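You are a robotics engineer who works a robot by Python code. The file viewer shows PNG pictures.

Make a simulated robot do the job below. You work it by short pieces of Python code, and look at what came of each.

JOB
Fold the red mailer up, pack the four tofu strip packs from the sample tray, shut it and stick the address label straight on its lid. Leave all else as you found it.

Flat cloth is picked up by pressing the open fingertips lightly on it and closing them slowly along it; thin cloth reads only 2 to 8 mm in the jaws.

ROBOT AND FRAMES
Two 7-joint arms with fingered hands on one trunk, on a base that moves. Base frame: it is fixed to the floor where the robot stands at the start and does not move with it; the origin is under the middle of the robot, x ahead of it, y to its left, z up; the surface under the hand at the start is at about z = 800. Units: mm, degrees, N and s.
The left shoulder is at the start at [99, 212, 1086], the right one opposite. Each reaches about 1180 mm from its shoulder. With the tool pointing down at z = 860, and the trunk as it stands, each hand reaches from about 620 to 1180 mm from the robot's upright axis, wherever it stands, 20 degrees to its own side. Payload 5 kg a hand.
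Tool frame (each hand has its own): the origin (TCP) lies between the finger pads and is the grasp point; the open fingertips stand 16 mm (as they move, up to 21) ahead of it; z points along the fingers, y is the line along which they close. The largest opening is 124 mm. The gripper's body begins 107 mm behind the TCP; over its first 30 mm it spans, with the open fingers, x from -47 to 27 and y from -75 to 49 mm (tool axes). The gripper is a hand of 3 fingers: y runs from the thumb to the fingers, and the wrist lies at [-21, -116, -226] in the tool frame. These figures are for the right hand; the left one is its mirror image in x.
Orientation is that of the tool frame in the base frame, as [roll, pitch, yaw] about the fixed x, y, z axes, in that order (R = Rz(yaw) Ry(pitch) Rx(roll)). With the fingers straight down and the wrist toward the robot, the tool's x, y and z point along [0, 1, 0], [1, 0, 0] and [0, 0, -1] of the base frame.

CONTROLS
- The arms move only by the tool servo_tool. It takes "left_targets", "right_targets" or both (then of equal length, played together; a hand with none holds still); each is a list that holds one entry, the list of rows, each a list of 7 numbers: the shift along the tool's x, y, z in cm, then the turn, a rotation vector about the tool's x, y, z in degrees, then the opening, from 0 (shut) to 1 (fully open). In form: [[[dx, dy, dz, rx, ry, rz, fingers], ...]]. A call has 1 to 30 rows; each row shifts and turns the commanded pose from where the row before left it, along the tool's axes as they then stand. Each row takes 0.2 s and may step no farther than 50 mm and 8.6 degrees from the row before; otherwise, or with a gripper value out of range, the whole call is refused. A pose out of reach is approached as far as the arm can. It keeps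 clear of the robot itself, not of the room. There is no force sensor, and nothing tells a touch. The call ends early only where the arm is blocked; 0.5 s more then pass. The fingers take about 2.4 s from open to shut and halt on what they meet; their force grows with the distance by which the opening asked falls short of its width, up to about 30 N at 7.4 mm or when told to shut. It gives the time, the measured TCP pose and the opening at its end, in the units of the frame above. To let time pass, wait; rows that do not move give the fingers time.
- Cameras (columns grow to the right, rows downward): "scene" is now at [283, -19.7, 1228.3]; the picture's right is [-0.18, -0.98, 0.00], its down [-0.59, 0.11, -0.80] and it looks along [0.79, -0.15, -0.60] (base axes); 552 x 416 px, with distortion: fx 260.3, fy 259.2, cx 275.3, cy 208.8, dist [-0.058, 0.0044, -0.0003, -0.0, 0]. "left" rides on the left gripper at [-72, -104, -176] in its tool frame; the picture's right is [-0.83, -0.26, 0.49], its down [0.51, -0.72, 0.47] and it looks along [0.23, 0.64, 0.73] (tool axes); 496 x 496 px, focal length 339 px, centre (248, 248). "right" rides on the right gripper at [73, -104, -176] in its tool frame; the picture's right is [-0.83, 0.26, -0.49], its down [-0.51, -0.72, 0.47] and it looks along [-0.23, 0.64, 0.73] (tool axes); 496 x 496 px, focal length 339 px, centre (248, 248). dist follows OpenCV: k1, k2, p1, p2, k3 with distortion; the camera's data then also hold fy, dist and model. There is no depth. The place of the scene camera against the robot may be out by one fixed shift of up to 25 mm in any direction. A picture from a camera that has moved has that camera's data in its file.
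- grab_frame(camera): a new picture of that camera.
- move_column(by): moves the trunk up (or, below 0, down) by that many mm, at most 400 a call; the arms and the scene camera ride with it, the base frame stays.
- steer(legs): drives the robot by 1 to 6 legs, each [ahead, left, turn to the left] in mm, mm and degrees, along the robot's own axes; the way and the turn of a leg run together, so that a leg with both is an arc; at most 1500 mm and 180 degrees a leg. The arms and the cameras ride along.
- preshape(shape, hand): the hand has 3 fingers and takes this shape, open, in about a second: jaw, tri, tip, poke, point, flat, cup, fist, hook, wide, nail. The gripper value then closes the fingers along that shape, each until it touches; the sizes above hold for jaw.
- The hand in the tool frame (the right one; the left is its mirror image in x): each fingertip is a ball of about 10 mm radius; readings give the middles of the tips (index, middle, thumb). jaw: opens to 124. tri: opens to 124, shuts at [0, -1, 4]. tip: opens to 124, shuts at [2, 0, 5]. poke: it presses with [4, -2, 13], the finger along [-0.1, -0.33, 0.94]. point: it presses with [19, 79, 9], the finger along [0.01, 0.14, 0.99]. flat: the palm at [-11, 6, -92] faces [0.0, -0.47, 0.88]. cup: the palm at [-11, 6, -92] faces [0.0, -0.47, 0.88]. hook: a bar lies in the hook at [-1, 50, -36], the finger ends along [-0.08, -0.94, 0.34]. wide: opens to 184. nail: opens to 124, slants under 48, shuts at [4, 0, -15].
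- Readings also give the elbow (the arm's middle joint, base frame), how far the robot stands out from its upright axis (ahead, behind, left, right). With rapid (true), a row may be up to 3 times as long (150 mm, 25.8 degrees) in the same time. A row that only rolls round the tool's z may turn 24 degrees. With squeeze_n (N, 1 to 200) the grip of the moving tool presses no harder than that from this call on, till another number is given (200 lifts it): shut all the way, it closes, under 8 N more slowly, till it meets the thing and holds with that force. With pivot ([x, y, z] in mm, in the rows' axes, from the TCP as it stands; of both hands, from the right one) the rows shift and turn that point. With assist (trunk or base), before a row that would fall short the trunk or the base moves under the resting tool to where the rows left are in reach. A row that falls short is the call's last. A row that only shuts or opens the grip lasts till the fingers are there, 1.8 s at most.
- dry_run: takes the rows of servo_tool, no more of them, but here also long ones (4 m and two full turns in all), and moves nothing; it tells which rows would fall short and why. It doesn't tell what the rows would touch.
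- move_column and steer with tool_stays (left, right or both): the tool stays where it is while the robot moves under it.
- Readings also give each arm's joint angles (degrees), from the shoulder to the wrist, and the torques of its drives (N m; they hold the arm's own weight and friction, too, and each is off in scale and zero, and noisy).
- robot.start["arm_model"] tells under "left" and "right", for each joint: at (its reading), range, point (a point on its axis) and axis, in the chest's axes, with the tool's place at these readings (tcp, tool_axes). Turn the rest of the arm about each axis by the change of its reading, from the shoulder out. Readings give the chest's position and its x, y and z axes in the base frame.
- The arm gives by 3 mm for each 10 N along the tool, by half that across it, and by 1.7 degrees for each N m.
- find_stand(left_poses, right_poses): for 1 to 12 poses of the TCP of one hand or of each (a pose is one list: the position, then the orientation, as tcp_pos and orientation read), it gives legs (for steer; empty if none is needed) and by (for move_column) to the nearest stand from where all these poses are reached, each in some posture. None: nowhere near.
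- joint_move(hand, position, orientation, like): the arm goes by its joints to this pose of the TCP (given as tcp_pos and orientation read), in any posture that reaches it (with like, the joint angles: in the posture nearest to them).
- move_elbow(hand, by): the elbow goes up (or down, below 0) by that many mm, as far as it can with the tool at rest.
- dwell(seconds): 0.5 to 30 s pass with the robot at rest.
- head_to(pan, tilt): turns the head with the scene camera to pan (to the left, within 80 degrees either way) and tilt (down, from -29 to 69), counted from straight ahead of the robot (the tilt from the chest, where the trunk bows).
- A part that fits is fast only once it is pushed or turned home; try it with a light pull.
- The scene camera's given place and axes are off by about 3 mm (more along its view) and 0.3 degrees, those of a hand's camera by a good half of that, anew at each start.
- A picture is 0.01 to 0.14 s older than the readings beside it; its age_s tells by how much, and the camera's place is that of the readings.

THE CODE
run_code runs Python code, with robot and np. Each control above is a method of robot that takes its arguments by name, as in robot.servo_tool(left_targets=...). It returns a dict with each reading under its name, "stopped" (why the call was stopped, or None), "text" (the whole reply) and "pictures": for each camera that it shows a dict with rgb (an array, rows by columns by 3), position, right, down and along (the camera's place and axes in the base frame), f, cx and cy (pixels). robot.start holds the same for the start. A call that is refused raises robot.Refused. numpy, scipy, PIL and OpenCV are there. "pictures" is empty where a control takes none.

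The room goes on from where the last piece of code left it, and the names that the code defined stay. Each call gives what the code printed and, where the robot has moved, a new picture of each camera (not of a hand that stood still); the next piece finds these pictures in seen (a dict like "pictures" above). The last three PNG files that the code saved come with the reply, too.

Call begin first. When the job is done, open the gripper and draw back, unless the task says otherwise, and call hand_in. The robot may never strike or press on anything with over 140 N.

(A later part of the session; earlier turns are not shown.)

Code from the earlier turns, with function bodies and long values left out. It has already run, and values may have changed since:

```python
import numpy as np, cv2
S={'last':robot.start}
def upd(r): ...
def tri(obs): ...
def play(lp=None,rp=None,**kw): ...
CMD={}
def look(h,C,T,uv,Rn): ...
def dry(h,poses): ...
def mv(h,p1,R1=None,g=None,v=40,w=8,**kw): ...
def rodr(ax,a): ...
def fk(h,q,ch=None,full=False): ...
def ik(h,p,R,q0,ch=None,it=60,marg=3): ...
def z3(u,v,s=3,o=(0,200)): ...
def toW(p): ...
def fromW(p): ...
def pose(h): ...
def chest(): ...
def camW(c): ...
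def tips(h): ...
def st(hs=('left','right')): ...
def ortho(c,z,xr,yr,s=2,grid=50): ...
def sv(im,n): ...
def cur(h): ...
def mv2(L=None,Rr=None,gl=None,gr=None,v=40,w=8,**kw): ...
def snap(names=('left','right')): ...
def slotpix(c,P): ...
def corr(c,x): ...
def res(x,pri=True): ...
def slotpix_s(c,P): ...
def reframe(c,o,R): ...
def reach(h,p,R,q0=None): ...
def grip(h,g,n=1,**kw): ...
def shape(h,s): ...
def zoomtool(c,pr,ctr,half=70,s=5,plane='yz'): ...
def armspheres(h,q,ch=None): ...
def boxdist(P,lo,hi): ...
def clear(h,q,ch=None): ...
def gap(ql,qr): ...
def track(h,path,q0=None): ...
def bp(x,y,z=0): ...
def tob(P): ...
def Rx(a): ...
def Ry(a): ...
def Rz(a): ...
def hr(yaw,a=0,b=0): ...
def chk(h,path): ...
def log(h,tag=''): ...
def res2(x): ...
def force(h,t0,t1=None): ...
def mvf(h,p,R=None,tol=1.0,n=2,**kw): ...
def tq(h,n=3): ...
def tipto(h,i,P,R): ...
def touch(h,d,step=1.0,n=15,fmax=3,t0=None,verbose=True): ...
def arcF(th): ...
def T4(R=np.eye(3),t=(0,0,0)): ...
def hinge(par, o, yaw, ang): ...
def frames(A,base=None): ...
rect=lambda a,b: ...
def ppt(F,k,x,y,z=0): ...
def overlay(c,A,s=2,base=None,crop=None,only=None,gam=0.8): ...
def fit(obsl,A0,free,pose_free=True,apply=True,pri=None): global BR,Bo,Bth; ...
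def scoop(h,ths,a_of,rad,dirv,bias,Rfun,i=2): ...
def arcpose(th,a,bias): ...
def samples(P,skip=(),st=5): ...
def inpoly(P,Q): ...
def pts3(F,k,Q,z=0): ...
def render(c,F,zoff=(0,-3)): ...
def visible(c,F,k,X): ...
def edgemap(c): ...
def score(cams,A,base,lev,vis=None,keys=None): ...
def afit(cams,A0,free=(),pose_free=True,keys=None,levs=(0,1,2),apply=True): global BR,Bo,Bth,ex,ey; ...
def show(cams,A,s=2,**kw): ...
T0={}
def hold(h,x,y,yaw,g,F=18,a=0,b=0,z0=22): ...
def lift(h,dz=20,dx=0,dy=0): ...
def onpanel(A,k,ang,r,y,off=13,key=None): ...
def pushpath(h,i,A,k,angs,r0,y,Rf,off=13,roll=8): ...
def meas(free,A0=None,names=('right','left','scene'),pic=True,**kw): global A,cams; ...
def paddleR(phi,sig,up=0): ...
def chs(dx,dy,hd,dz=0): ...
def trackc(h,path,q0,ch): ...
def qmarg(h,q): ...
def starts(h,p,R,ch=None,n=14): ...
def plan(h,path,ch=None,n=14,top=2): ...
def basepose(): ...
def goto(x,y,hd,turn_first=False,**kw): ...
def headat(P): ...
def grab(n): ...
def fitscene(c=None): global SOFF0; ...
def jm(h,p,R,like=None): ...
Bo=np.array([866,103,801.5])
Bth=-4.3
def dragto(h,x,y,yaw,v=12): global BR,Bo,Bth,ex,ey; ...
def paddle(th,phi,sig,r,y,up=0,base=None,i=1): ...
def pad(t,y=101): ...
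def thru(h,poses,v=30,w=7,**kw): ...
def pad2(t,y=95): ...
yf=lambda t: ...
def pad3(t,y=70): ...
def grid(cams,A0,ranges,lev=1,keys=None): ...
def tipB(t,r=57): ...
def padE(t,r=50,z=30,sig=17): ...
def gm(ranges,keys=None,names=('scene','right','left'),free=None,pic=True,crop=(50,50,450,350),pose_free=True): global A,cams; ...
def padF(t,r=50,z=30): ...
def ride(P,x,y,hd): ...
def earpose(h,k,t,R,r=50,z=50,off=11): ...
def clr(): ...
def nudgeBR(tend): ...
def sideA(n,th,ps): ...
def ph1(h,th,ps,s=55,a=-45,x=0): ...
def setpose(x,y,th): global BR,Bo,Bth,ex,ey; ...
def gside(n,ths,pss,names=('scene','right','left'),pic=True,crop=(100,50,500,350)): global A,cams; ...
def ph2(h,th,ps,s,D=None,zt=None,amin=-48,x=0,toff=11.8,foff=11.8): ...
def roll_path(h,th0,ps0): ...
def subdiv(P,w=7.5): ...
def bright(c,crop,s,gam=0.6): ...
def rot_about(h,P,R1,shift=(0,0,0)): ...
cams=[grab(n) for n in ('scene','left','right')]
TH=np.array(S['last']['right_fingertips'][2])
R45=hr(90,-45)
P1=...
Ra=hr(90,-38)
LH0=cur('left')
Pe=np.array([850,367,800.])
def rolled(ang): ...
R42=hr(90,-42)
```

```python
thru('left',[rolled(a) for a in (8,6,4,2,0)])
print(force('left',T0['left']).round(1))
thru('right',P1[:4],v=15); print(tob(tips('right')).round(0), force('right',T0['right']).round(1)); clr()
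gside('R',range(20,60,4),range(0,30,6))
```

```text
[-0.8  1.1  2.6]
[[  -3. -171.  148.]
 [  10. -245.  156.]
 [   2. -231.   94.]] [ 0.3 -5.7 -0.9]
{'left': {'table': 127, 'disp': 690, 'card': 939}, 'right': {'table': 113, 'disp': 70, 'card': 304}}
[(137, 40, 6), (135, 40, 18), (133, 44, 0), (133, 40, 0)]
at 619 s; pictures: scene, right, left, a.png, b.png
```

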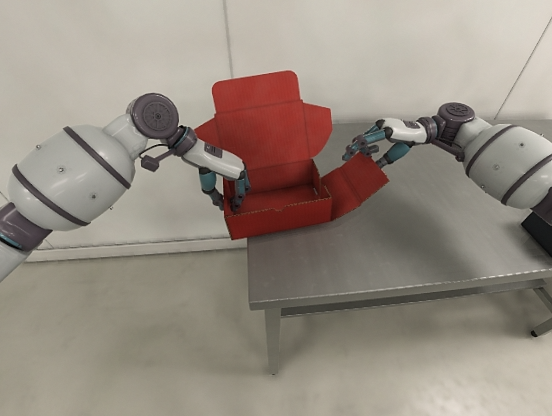

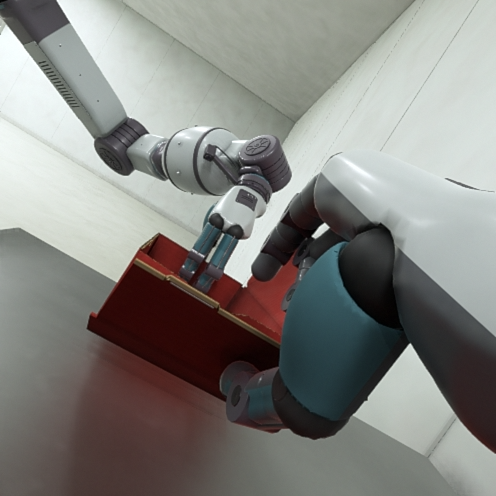

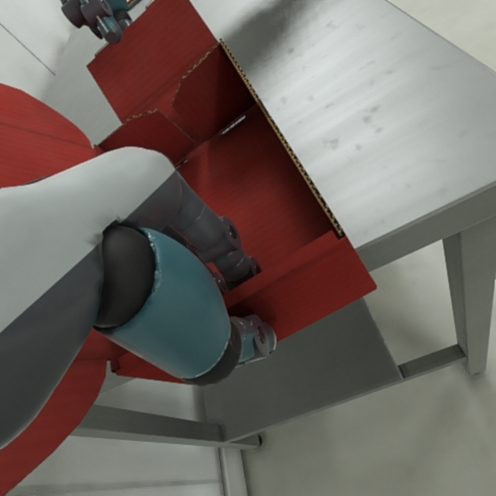

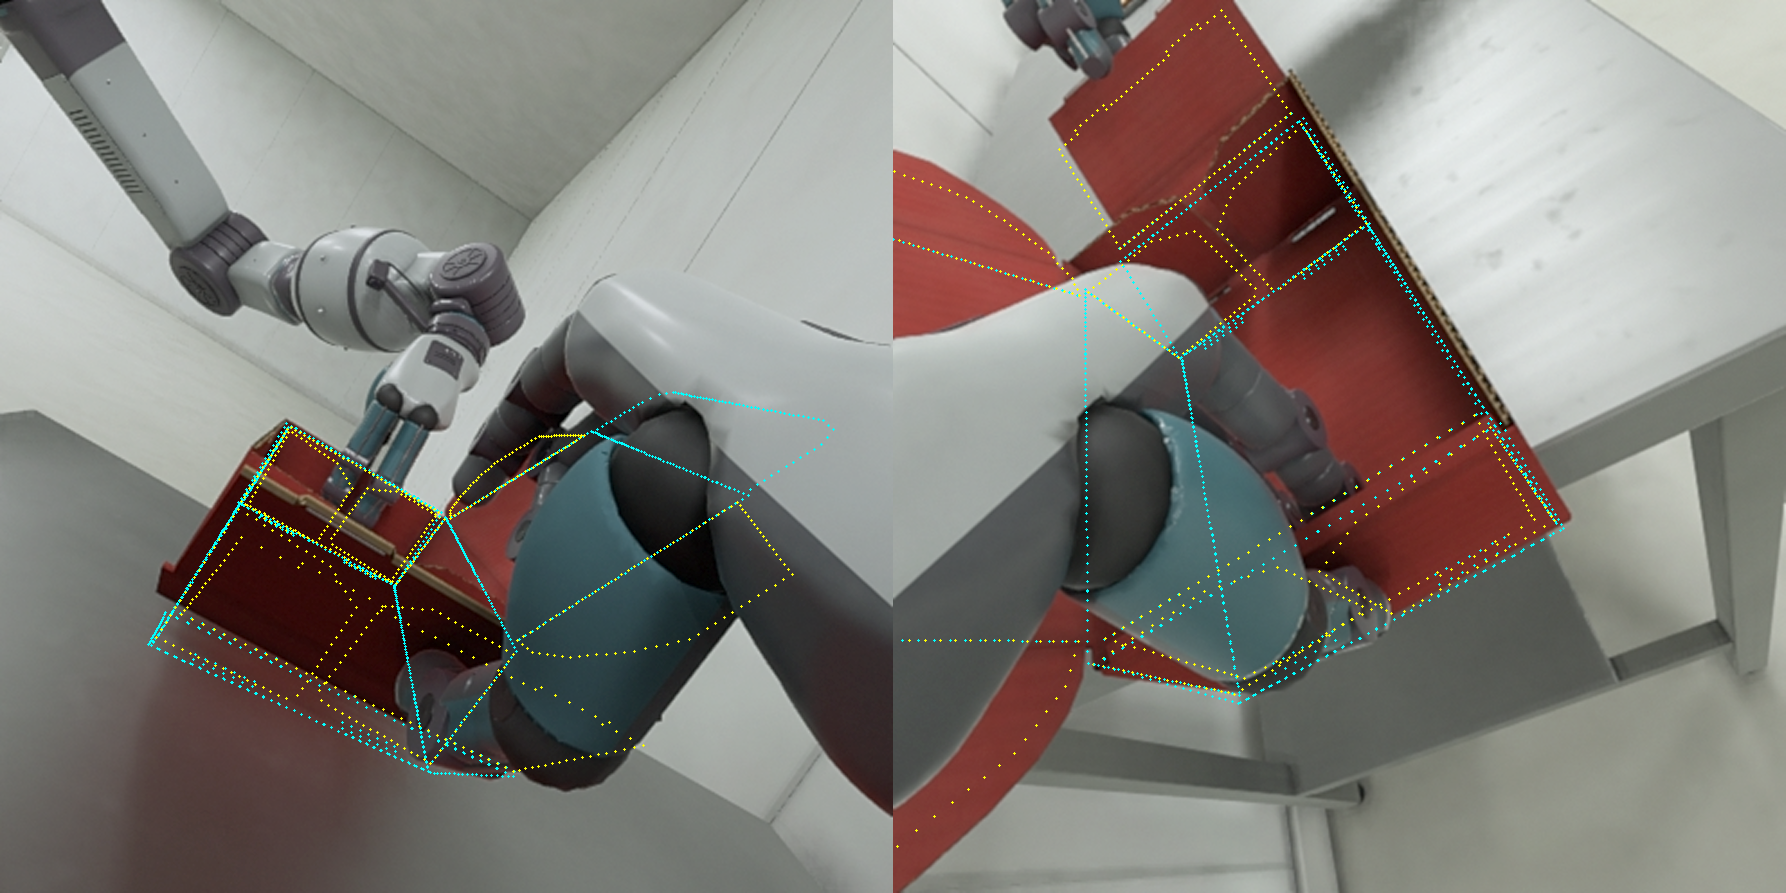

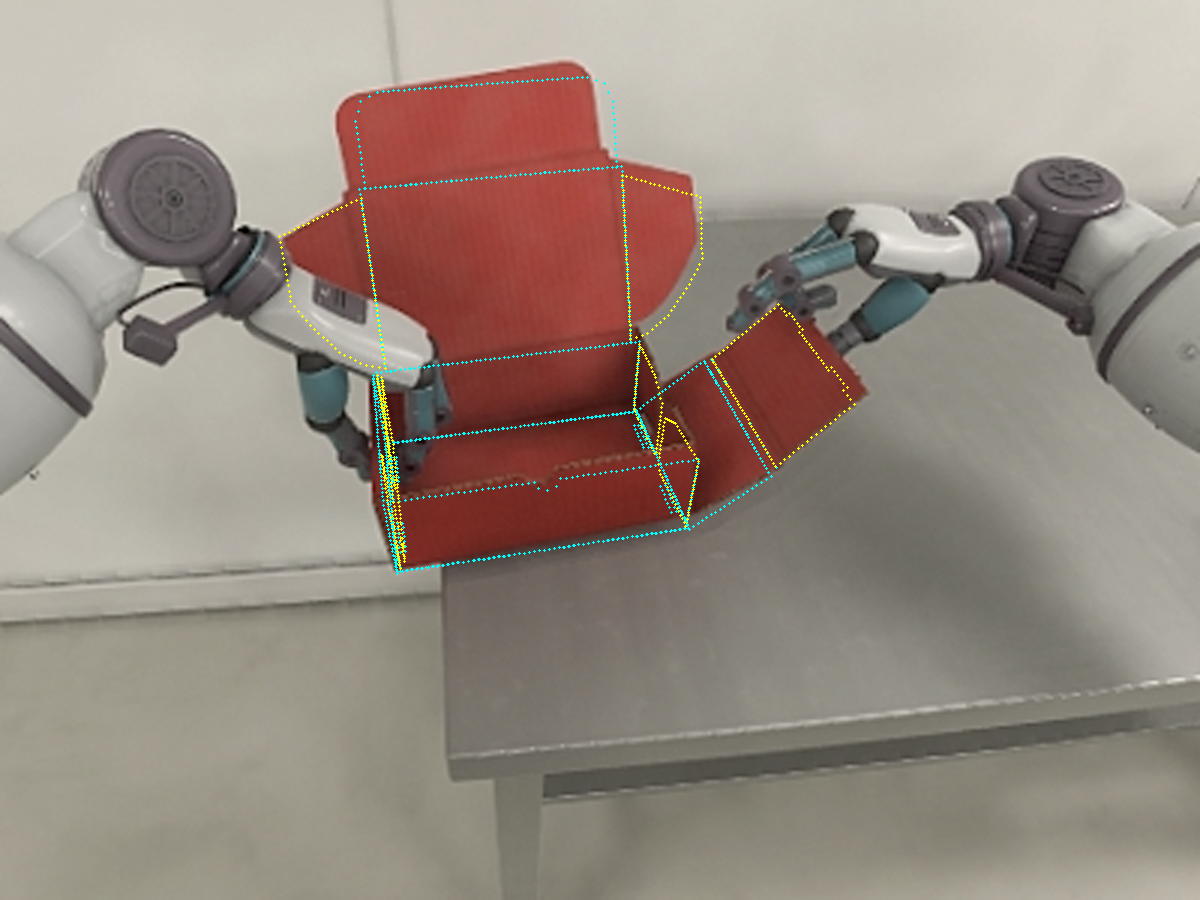

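```python
thru('right',P1[4:9],v=15); print(tob(tips('right')).round(0), force('right',T0['right']).round(1)); clr()
gside('R',range(60,92,4),range(0,40,6))
```

```text
[[  -1.  -89.  201.]
 [  12. -163.  209.]
 [   4. -150.  145.]] [-0.2 -7.4 -0.1]
{'left': {'table': 126, 'disp': 690, 'card': 939}, 'right': {'table': 144, 'disp': 93, 'card': 340}}
[(173, 84, 24), (173, 80, 30), (172, 88, 18), (172, 80, 36)]
at 622 s; pictures: scene, right, a.png, b.png
```

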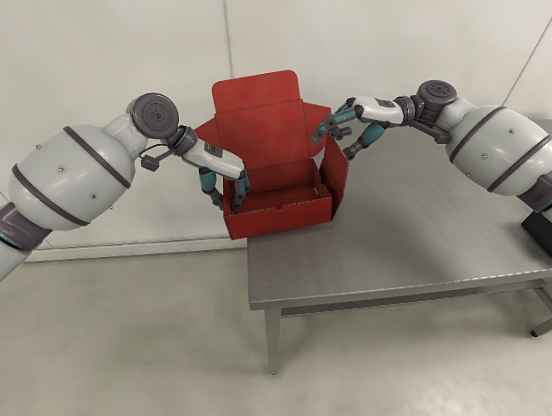

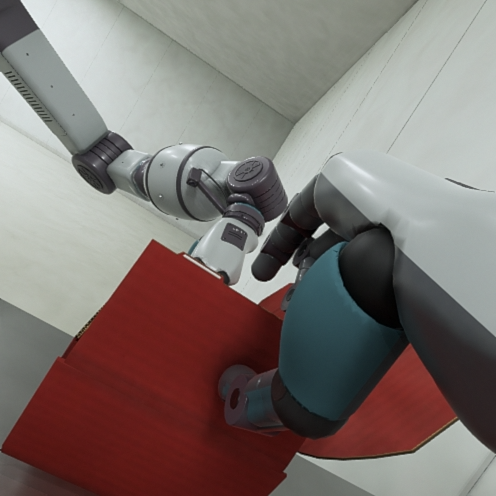

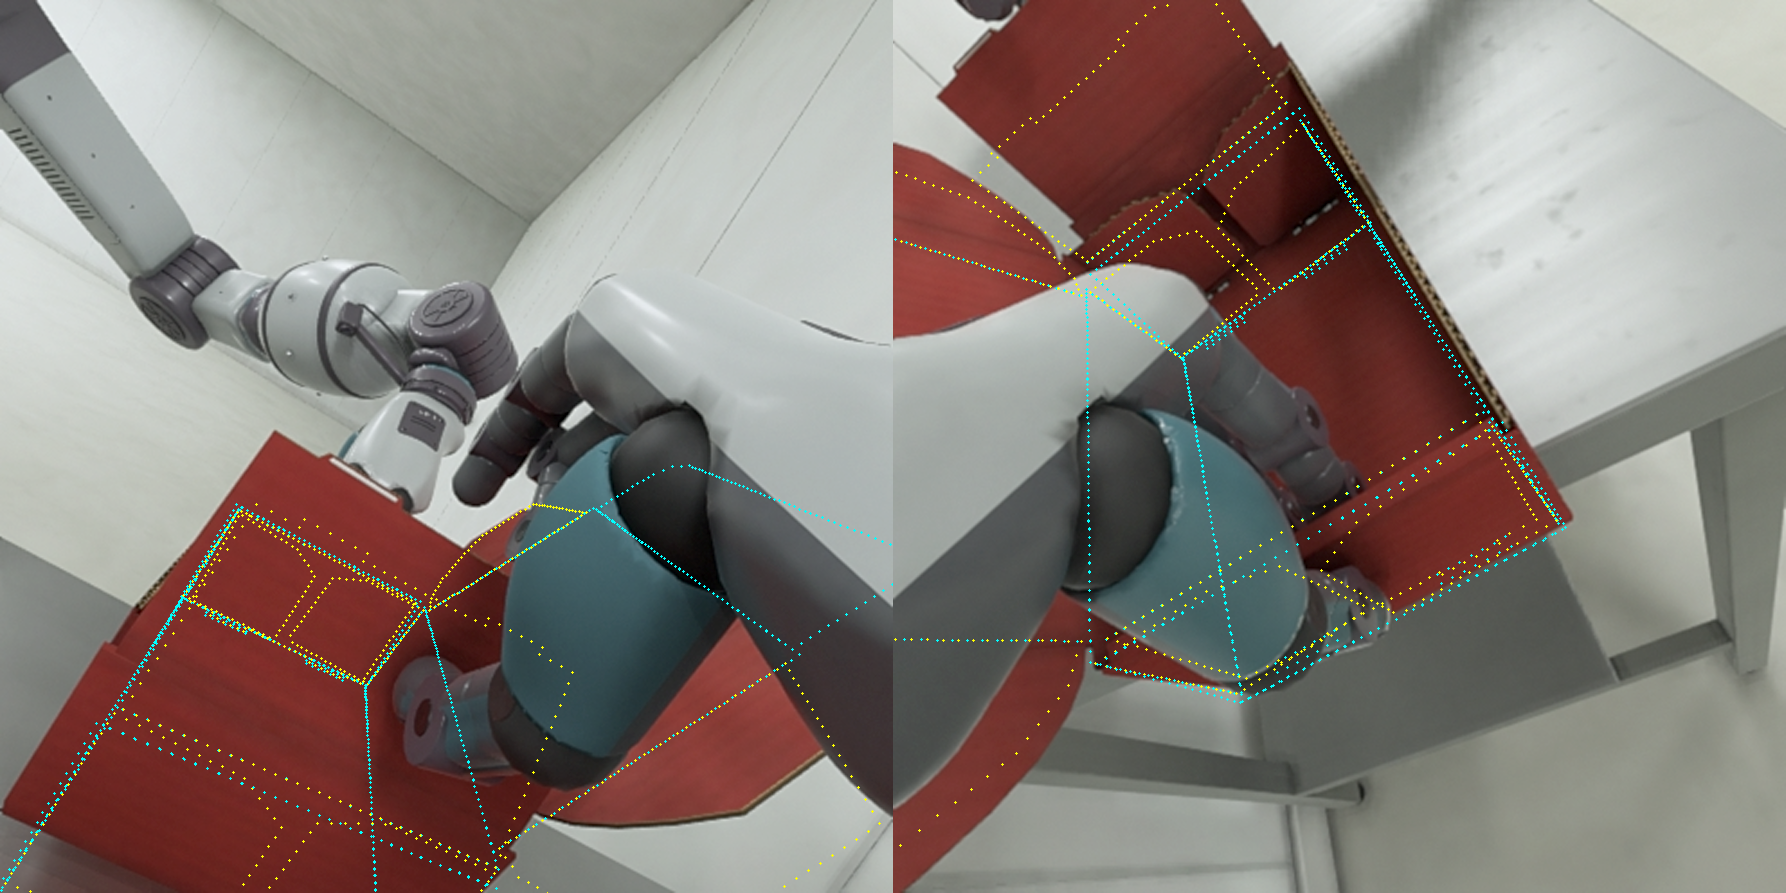

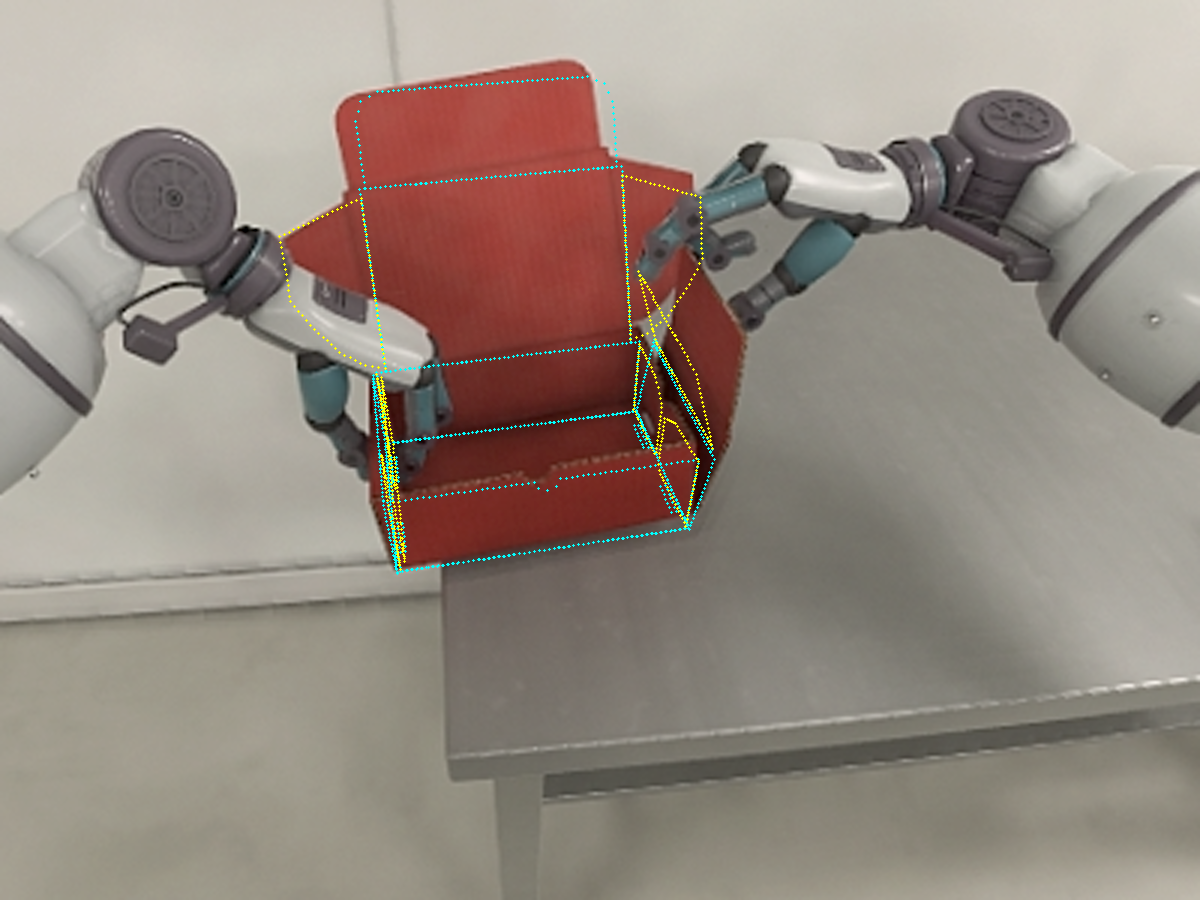

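```python
thru('left',[rolled(a) for a in (-2,-4,-5)])
print(force('left',T0['left']).round(1))
gside('R',range(70,92,3),range(0,30,4))
```

```text
[-1.   0.3  0.8]
[(200, 85, 0), (198, 85, 4), (198, 82, 8), (194, 82, 28)]
at 623 s; pictures: scene, left, a.png, b.png
```

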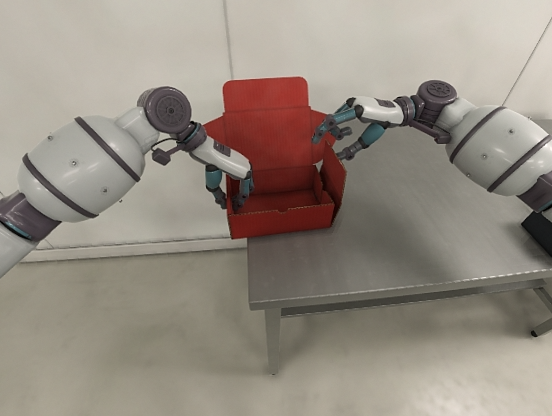

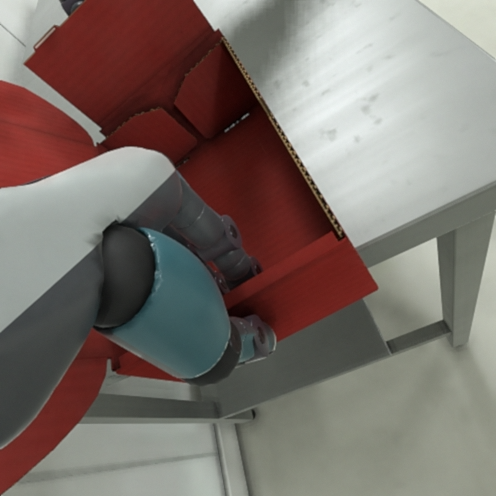

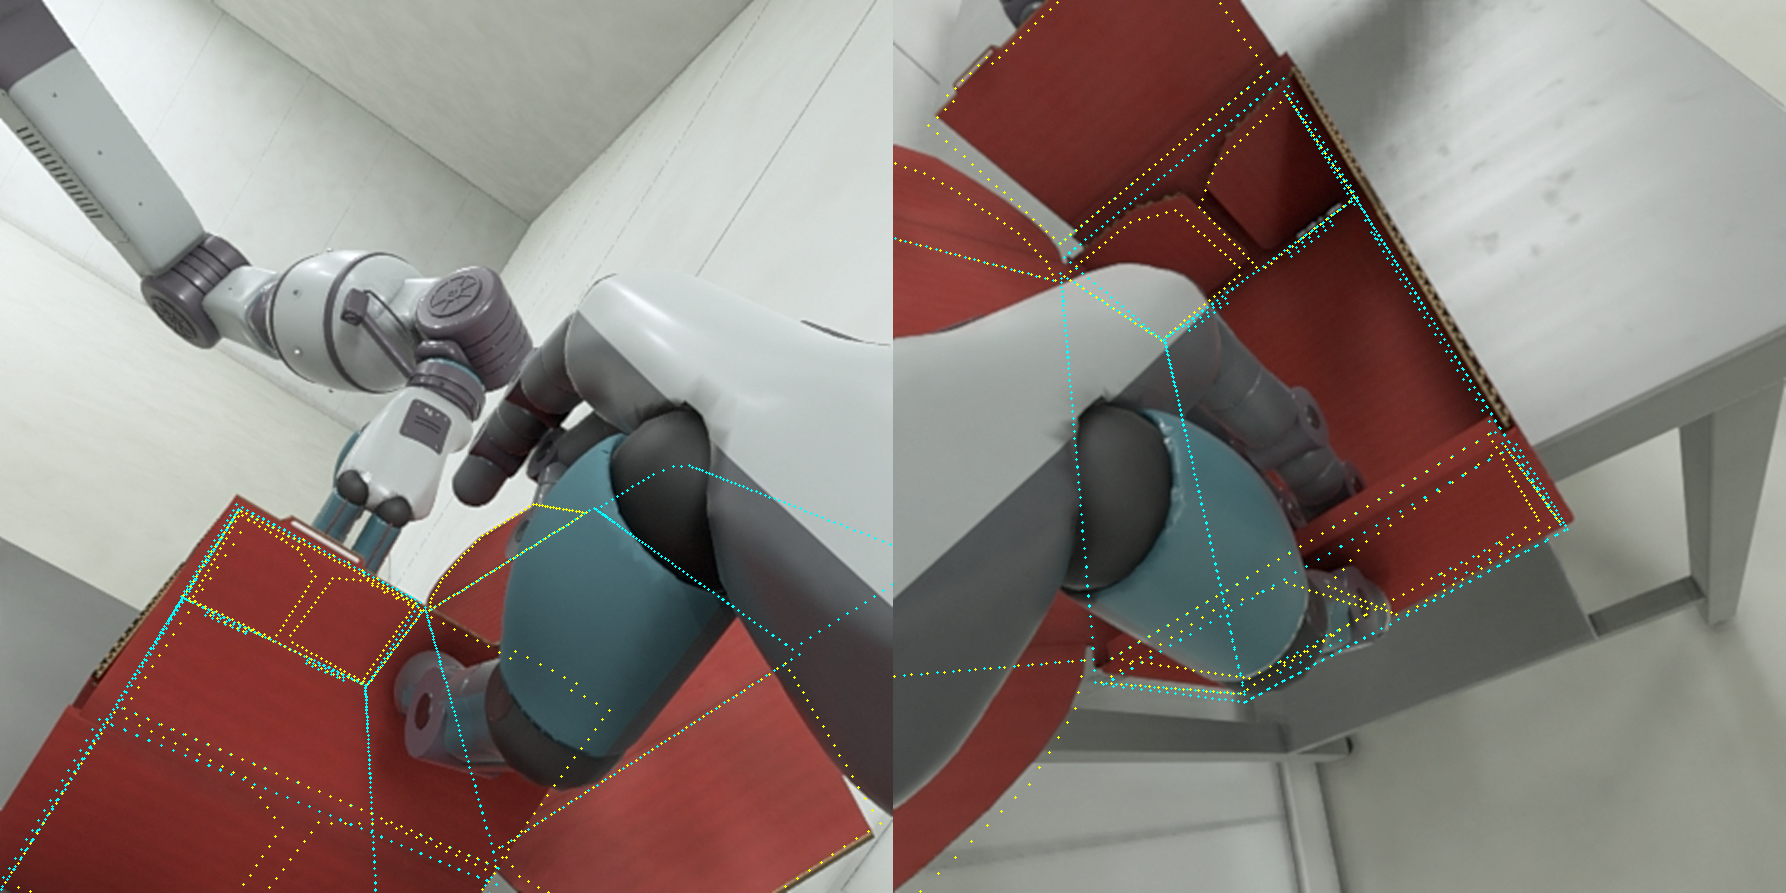

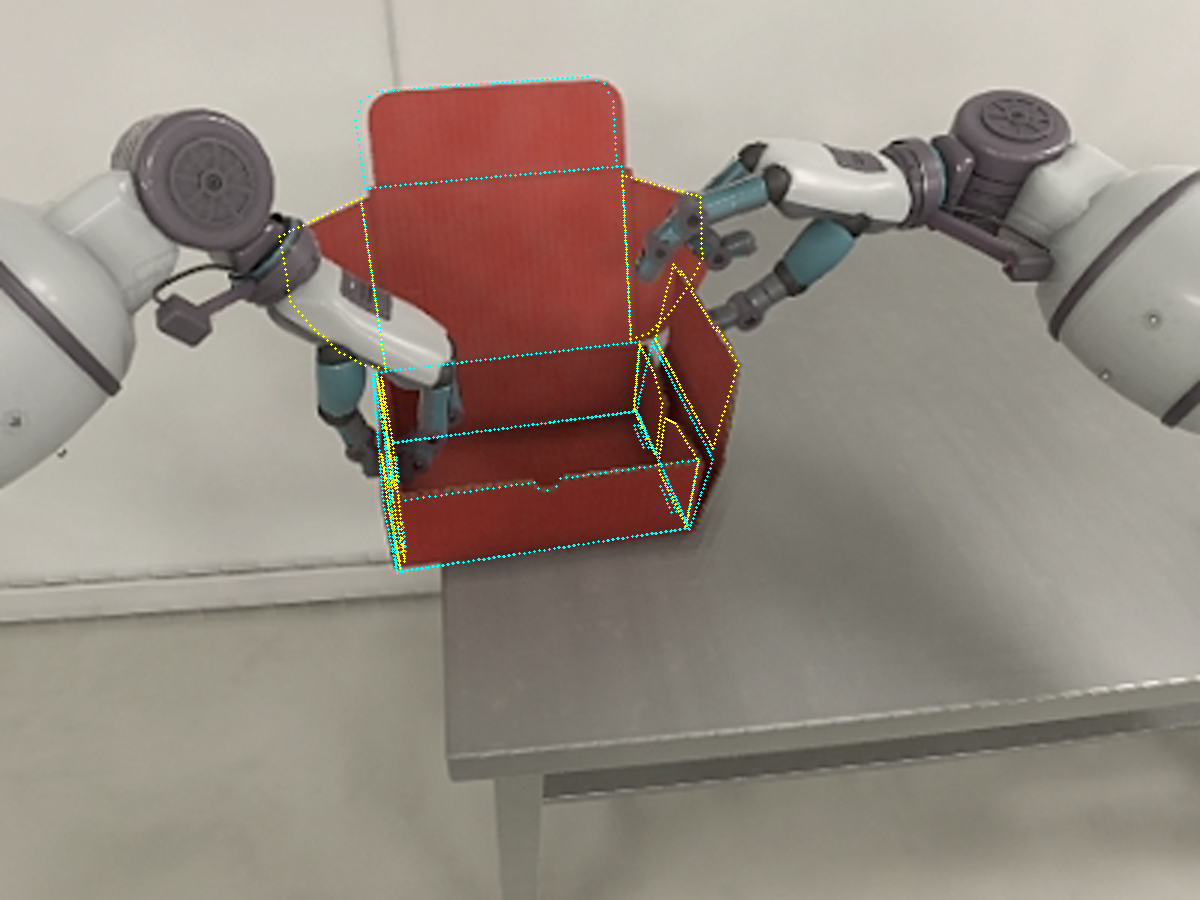

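```python
thru('left',[rolled(-4.3)])
thru('right',P1[9:15],v=12); print(tob(tips('right')).round(0), force('right',T0['right']).round(1)); clr()
gside('R',range(84,96,2),range(20,70,4))
```

```text
[[ -1. -17. 191.]
 [ 12. -92. 199.]
 [  3. -79. 134.]] [ -0.3 -11.4   1.8]
{'left': {'table': 124, 'disp': 678, 'card': 927}, 'right': {'table': 129, 'disp': 92, 'card': 351}}
[(197, 94, 48), (194, 90, 64), (190, 92, 52), (189, 88, 68)]
at 625 s; pictures: scene, right, a.png, b.png
```

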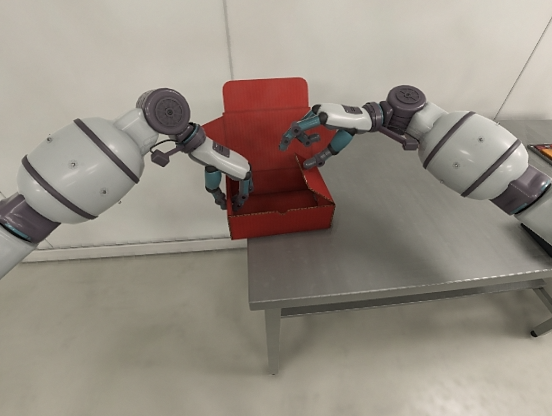

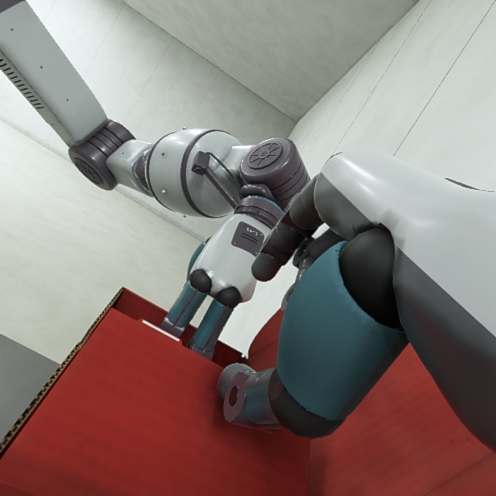

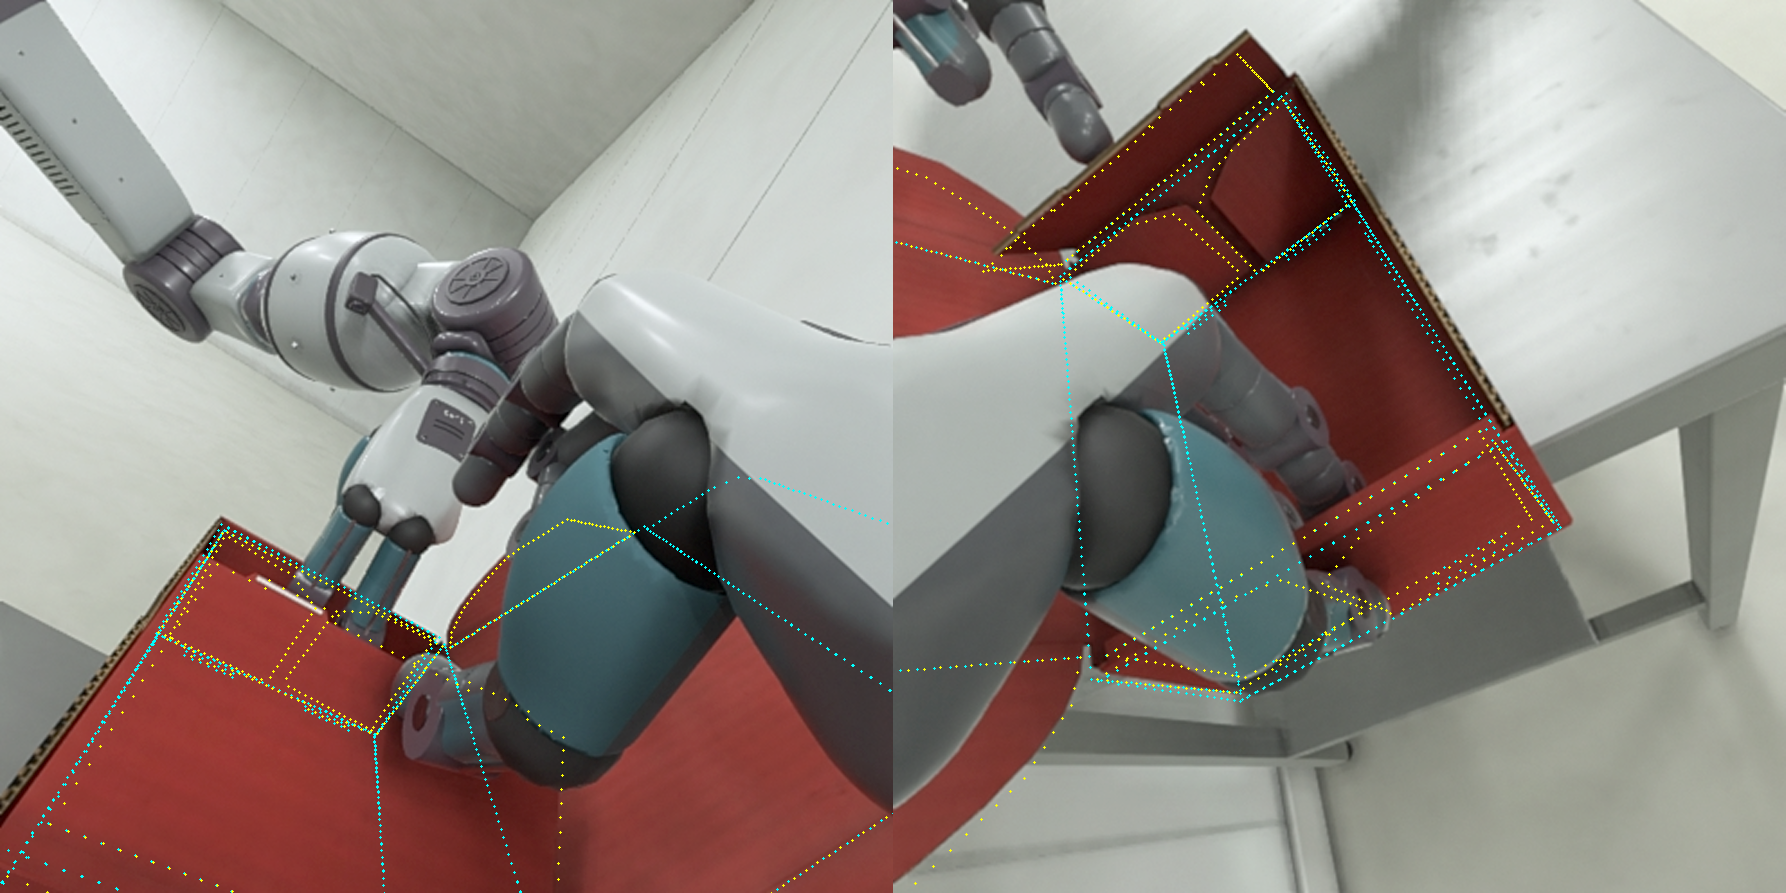

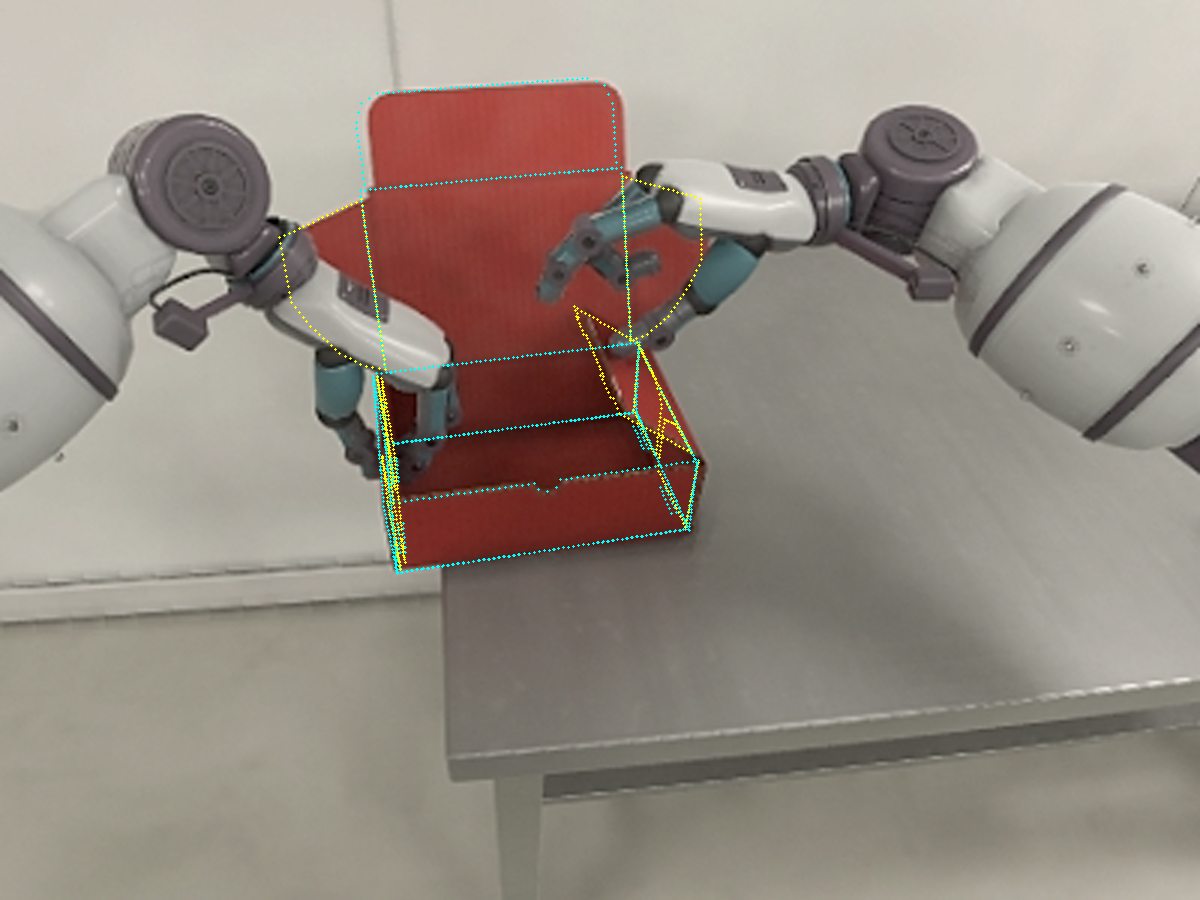

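```python
A=sideA('R',90,52)
print(Bo,Bth); A=afit(cams,A,[],levs=(1,2),pose_free=True); print(Bo,Bth)
sv(np.hstack([overlay(c,A,1.8) for c in cams[1:]]),'a.png'); sv(overlay(cams[0],A,3,crop=(100,50,500,350)),'b.png')
```

```text
[862.55 288.95 801.5 ] 5.18
shift [-5.3 -1.3 -1.5] {} score 1542
Bo [857.3 287.6 801.5] 3.7
[857.25 287.65 801.5 ] 3.6799999999999997
at 625 s; pictures: a.png, b.png
```

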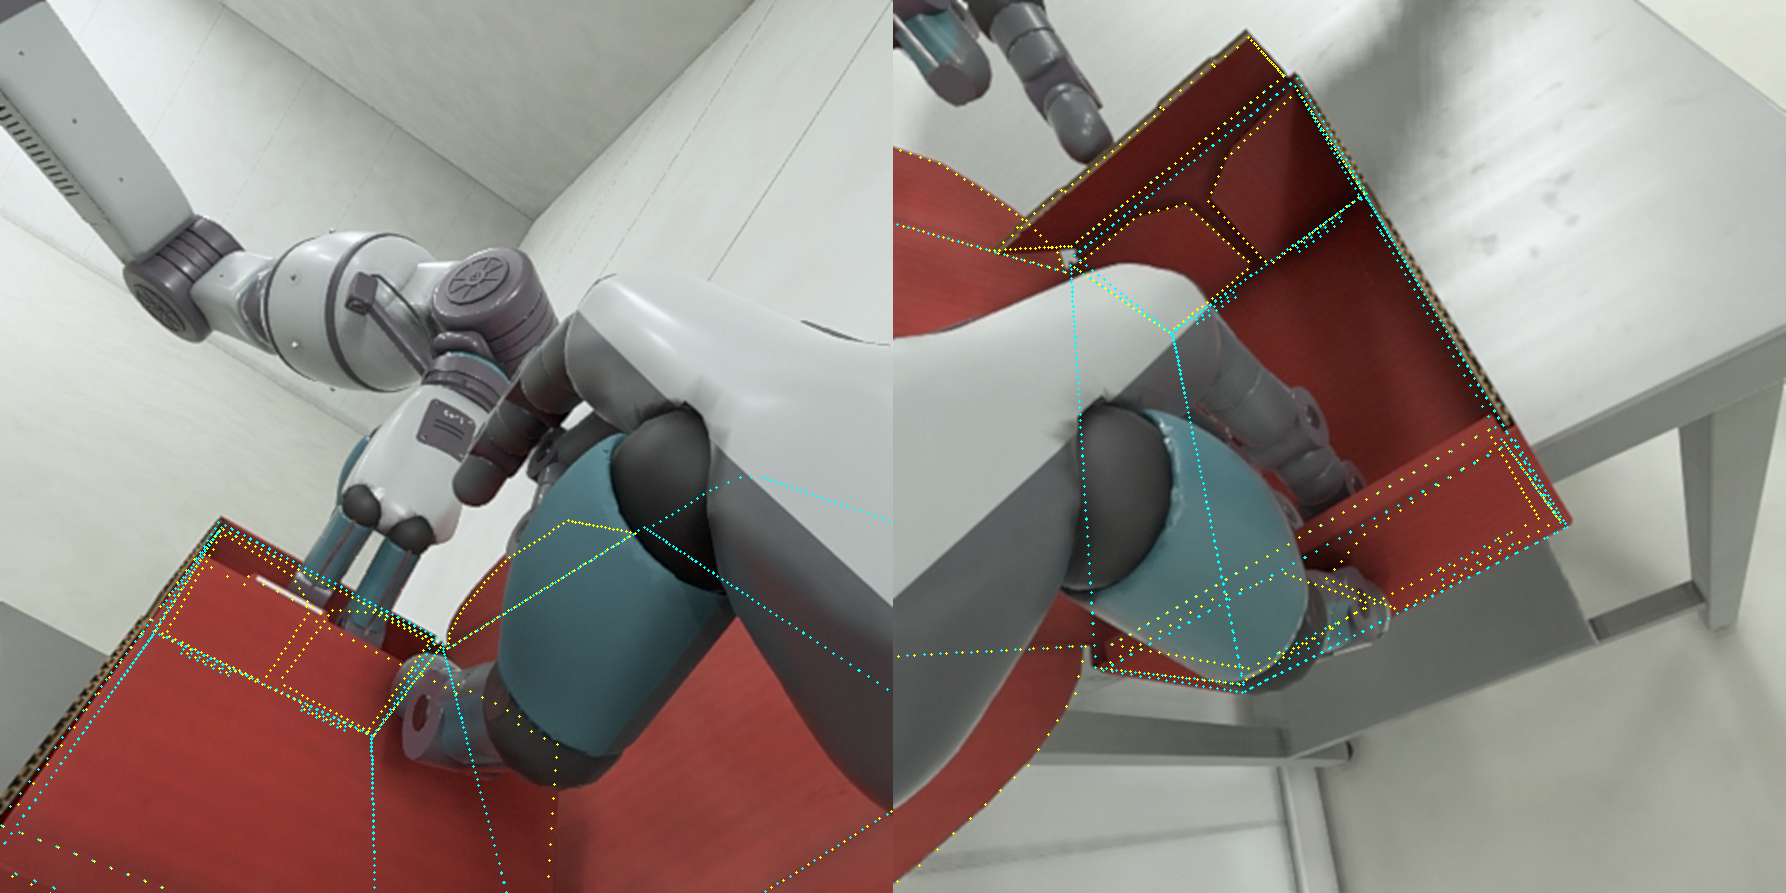

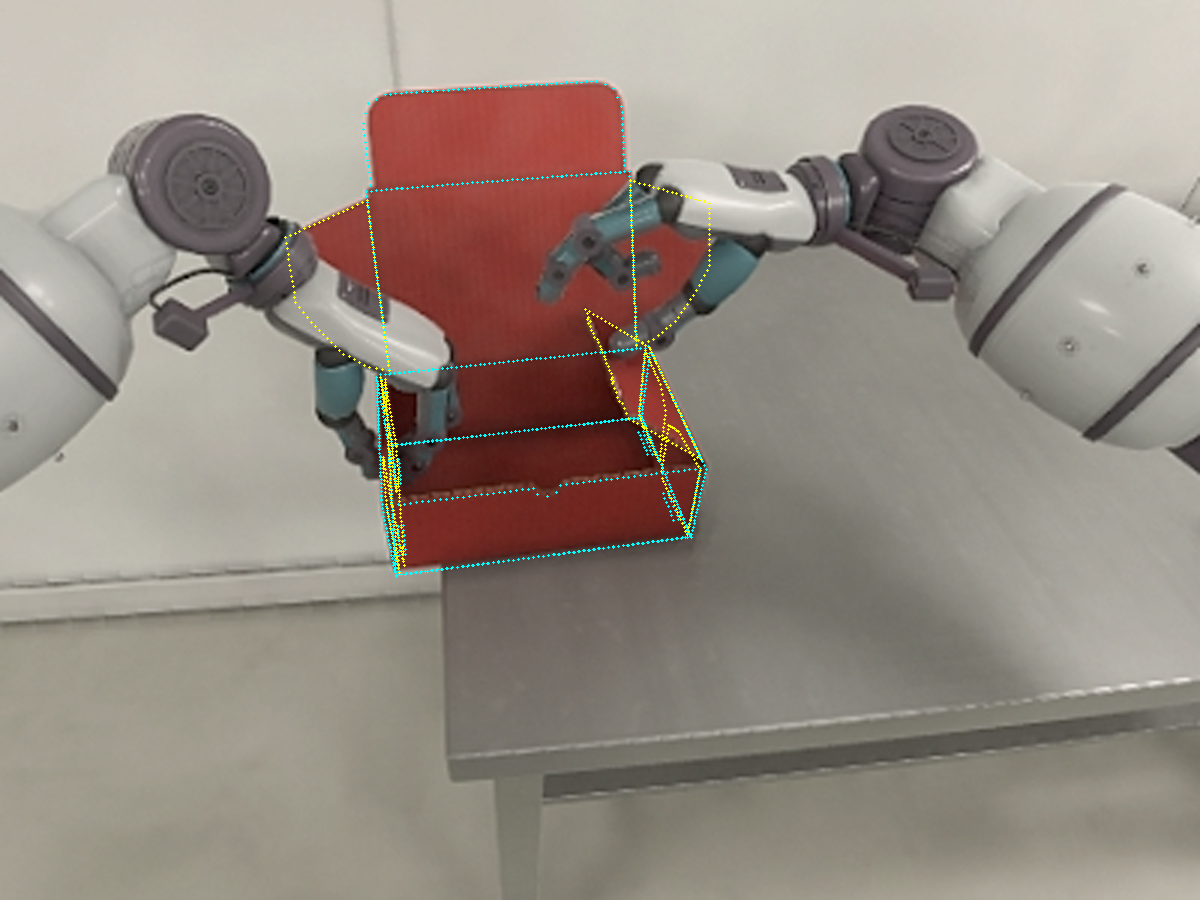

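```python
T0['left']=np.array(S['last']['left_joint torques'])
touch('left',[0,0,-1],1.5,4,4)
CMD.pop('right',None)
thru('right',[ph1('right',90,ps) for ps in (60,70,80,88)],v=12); print(tob(tips('right')).round(0), force('right',T0['right']).round(1))
gside('R',range(86,94,2),range(70,100,3),pic=False)
A=afit(cams,A,[],levs=(1,2),pose_free=True)
sv(np.hstack([overlay(c,A,1.8) for c in cams[1:]]),'a.png'); sv(overlay(cams[0],A,3,crop=(100,50,500,350)),'b.png')
```

```text
0 cmd [ -2.3 113.8  47.2] got [ -1.5 113.4  48.2] tips [[-12.4, 104.9, 43.5], [-3.6, 127.9, 47.0]] F [-0.7 -0.1 -0.3]
1 cmd [ -2.3 113.8  45.7] got [ -1.9 113.3  45.9] tips [[-12.8, 104.8, 41.2], [-4.0, 127.7, 44.7]] F [-0.   0.4  0.5]
2 cmd [ -2.3 113.8  44.2] got [ -2.  112.9  45.8] tips [[-13.5, 104.2, 40.2], [-4.9, 127.1, 42.9]] F [0.3 1.3 3.7]
3 cmd [ -2.3 113.8  42.7] got [ -1.8 112.9  45.7] tips [[-13.3, 104.1, 40.1], [-4.6, 127.0, 42.8]] F [-0.5  0.4  5.2]
[[ -0.  -1. 159.]
 [ 12. -75. 167.]
 [  4. -60. 104.]] [-0.4 -8.7  2.6]
[(192, 92, 82), (189, 92, 79), (187, 90, 82), (181, 90, 85)]
shift [ 2.  -1.   0.4] {} score 1575
Bo [859.3 286.6 801.5] 4.1
at 629 s; pictures: scene, right, left, a.png, b.png
```

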